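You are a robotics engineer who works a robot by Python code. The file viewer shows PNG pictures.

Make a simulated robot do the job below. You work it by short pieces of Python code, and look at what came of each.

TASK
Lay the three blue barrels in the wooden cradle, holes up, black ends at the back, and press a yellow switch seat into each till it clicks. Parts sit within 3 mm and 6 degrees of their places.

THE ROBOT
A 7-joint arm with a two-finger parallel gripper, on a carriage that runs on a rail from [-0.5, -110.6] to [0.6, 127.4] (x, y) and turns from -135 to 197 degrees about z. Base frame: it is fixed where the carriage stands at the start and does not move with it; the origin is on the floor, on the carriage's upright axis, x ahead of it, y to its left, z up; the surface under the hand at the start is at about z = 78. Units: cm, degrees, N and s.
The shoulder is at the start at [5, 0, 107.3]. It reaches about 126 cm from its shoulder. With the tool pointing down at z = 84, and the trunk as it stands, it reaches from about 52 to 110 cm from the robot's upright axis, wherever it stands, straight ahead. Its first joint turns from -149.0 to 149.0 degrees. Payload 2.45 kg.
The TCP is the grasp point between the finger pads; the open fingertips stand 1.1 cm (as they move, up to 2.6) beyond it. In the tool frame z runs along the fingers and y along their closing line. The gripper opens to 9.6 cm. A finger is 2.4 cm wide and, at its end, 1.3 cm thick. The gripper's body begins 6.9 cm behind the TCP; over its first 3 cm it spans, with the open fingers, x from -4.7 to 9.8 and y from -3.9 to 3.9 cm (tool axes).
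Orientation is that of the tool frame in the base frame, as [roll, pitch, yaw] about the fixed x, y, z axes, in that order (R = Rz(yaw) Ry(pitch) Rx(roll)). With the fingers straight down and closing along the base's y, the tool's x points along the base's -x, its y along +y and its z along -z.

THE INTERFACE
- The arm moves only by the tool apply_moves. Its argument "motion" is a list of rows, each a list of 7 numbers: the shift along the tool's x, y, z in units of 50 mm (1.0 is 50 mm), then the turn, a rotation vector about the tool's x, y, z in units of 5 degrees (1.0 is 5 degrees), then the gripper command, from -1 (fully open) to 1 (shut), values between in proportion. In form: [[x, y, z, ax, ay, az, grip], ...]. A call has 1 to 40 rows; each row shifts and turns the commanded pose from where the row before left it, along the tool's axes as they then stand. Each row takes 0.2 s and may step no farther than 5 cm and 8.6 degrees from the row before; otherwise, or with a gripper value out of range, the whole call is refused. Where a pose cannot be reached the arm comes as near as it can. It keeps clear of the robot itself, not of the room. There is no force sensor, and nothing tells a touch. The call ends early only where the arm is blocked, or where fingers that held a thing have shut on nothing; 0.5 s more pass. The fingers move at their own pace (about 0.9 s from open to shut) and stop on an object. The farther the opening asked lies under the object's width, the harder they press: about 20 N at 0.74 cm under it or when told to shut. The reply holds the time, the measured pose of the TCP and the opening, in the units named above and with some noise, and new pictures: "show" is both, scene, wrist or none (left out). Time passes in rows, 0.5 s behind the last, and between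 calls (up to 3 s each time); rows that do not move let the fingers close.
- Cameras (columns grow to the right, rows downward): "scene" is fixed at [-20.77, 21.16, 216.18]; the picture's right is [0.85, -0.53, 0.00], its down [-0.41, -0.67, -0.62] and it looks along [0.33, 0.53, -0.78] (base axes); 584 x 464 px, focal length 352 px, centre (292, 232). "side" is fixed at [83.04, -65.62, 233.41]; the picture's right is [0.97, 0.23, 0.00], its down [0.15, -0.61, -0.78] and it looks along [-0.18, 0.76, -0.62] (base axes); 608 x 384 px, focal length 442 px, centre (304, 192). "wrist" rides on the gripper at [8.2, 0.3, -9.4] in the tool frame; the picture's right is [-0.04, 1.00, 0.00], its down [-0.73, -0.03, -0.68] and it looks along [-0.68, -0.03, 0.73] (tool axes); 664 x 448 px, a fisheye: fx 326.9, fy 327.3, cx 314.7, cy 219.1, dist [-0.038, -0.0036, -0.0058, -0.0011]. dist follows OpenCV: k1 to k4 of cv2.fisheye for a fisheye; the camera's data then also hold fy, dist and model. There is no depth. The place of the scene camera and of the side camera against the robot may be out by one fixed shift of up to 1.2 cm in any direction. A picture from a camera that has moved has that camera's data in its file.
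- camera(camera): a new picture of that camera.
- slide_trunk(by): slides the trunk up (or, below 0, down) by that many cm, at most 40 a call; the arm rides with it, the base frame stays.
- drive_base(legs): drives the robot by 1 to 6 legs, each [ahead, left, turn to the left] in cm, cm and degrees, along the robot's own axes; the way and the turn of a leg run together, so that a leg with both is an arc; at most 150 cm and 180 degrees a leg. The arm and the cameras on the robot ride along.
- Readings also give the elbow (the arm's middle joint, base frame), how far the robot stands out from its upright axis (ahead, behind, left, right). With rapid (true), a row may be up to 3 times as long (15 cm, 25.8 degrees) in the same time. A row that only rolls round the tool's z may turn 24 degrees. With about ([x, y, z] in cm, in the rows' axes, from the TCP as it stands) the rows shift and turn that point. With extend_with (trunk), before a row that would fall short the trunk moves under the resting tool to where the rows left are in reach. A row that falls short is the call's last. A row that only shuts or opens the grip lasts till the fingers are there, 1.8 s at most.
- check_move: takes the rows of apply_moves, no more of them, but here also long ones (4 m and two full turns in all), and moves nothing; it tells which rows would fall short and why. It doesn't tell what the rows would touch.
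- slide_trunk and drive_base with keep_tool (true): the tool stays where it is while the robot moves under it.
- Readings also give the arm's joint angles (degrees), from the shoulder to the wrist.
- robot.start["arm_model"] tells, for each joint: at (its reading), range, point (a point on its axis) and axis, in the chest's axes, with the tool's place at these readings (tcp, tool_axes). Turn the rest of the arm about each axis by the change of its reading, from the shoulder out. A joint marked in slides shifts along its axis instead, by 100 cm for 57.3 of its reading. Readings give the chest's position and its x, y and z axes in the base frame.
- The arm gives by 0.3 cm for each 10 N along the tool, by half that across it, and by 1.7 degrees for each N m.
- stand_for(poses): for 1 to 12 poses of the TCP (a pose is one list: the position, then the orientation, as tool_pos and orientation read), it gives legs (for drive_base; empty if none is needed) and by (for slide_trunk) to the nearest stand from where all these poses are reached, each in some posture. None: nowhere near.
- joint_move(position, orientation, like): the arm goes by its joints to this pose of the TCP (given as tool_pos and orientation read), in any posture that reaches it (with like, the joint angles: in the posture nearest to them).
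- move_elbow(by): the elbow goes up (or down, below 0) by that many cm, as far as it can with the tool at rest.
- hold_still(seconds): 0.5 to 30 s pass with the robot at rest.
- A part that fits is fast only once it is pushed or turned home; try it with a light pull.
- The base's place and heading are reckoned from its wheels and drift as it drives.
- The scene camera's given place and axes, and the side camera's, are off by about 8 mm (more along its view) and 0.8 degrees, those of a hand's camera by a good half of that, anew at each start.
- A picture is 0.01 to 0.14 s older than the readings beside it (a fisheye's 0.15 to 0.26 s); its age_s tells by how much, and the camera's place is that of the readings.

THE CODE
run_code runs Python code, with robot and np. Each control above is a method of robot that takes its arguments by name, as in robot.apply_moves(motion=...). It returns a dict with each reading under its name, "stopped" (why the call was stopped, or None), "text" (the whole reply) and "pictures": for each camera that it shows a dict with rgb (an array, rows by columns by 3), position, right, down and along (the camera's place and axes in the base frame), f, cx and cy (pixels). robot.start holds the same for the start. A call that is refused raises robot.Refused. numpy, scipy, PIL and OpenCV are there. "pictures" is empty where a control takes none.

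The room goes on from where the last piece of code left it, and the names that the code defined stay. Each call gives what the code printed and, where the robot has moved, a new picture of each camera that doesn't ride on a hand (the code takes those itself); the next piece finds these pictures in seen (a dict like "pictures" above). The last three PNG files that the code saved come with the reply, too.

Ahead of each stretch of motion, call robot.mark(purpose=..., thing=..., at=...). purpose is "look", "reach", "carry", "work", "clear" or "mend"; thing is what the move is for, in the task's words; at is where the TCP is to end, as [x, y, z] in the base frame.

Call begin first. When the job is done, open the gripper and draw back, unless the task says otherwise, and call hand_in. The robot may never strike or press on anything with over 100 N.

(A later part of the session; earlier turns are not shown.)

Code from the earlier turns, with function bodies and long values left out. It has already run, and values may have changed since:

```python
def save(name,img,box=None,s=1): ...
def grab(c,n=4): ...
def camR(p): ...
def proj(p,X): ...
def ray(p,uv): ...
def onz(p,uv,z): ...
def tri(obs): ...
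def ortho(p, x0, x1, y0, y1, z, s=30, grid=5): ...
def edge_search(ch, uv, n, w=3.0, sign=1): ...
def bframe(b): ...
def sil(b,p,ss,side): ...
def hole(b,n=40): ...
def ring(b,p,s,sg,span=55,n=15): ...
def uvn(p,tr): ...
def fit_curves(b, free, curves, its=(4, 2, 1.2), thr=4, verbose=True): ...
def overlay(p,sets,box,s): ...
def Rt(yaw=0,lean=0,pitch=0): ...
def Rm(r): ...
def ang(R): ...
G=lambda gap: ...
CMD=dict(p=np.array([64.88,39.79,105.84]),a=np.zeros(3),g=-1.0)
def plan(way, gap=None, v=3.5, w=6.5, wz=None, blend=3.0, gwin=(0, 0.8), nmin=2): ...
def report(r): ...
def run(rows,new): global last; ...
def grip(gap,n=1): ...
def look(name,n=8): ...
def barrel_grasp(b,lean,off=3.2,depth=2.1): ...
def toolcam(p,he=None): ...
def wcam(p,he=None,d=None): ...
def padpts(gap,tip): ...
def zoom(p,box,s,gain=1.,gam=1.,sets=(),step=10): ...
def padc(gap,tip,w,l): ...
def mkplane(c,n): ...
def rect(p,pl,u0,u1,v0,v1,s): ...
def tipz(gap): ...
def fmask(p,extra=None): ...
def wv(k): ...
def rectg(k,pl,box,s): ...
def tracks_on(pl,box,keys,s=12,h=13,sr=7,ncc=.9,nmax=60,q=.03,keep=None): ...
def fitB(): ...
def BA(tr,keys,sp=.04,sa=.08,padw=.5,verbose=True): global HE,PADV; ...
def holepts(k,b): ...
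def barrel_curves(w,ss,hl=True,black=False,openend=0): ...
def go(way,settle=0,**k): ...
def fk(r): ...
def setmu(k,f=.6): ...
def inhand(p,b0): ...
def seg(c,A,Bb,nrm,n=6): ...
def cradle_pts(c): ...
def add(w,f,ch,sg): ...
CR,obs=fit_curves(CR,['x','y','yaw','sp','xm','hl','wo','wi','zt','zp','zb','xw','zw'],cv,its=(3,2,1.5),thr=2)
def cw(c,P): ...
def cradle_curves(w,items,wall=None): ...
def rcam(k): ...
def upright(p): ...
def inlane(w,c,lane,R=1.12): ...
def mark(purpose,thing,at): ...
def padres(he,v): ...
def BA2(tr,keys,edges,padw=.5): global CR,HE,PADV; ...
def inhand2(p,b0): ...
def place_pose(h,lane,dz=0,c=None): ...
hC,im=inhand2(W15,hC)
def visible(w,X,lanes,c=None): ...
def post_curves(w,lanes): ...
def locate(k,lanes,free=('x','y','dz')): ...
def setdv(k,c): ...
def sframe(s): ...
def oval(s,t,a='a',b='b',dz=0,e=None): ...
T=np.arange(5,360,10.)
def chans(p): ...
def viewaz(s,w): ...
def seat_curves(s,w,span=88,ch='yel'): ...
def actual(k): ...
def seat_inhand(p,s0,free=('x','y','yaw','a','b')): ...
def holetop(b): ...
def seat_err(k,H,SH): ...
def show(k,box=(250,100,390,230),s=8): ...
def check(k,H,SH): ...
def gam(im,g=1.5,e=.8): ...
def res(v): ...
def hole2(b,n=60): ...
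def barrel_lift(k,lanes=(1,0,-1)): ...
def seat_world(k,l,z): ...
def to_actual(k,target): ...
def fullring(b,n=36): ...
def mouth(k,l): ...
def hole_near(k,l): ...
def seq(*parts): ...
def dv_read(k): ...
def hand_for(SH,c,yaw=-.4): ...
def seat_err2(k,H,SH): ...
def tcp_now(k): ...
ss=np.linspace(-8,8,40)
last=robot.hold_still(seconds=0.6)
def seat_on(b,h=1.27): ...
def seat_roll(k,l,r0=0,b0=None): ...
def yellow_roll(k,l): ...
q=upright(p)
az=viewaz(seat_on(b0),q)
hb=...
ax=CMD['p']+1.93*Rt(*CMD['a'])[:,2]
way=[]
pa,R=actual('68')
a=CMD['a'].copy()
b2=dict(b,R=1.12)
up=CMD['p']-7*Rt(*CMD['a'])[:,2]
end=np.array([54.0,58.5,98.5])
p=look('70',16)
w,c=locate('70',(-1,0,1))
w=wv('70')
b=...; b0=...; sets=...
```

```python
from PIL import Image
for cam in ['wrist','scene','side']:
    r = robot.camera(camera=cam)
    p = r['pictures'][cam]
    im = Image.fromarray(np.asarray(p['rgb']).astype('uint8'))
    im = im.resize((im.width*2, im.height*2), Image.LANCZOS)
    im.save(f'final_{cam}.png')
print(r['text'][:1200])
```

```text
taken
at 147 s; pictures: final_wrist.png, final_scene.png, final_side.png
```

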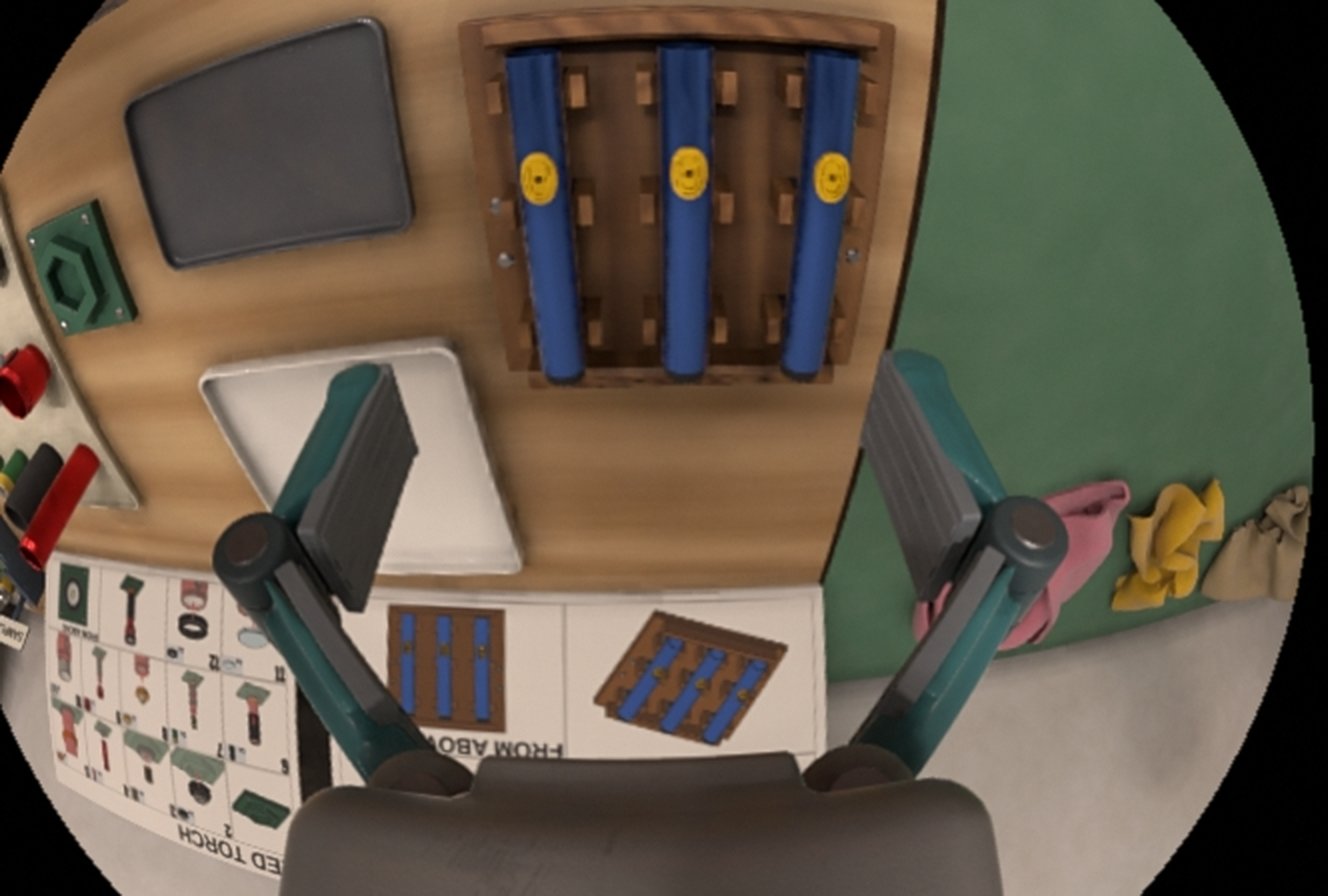

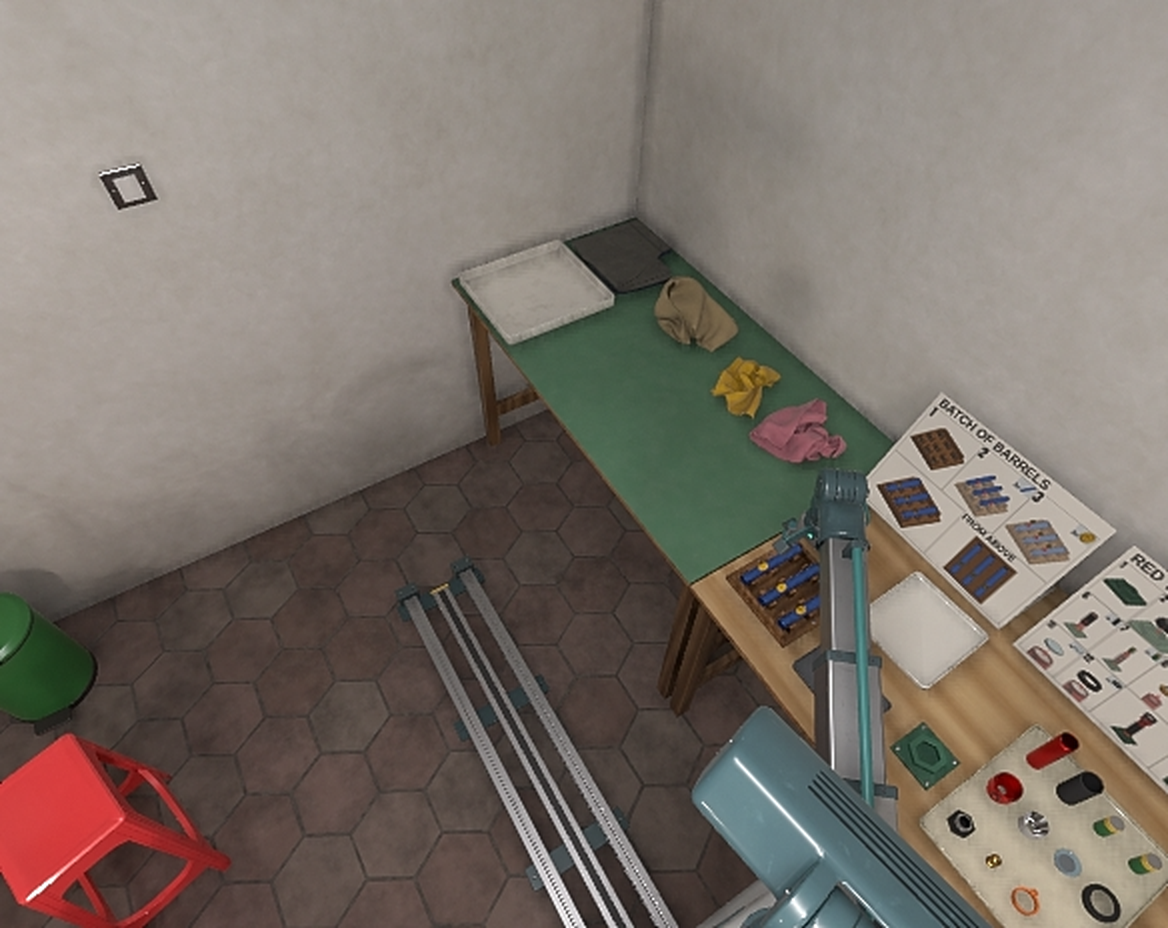

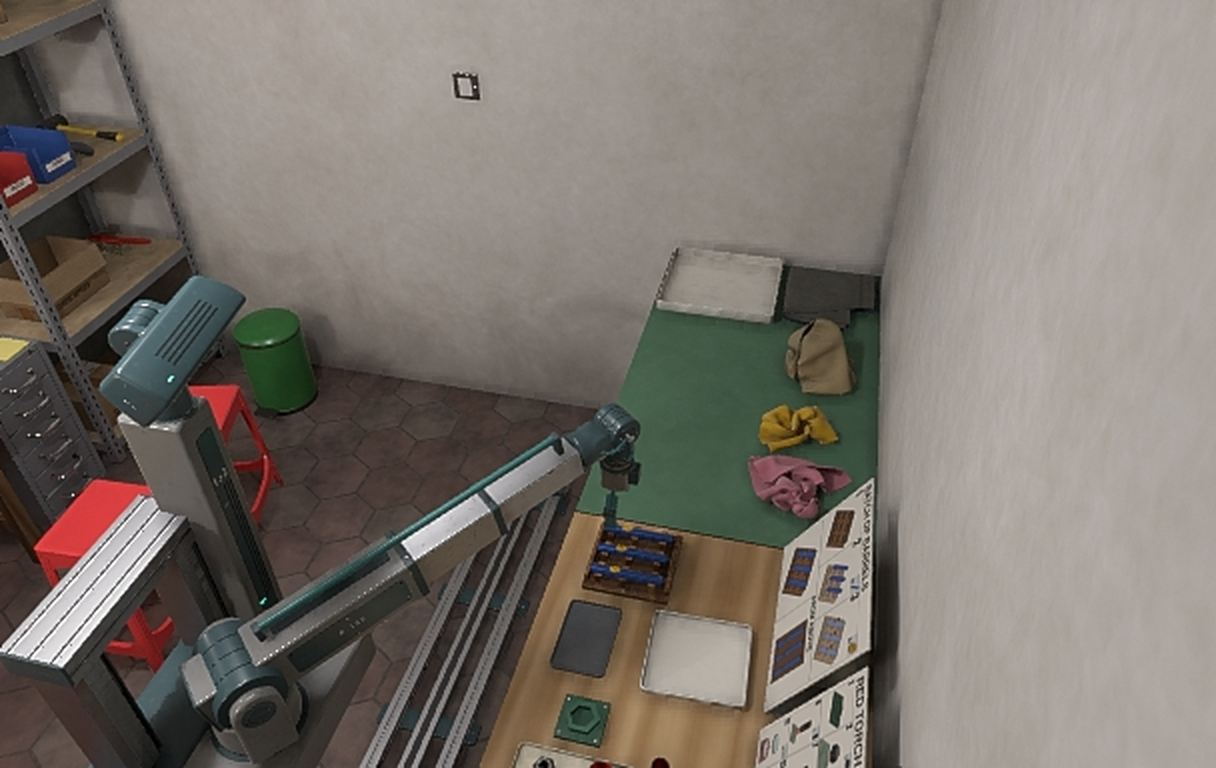

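Request:
hand_in()

```text
Handed in.
```

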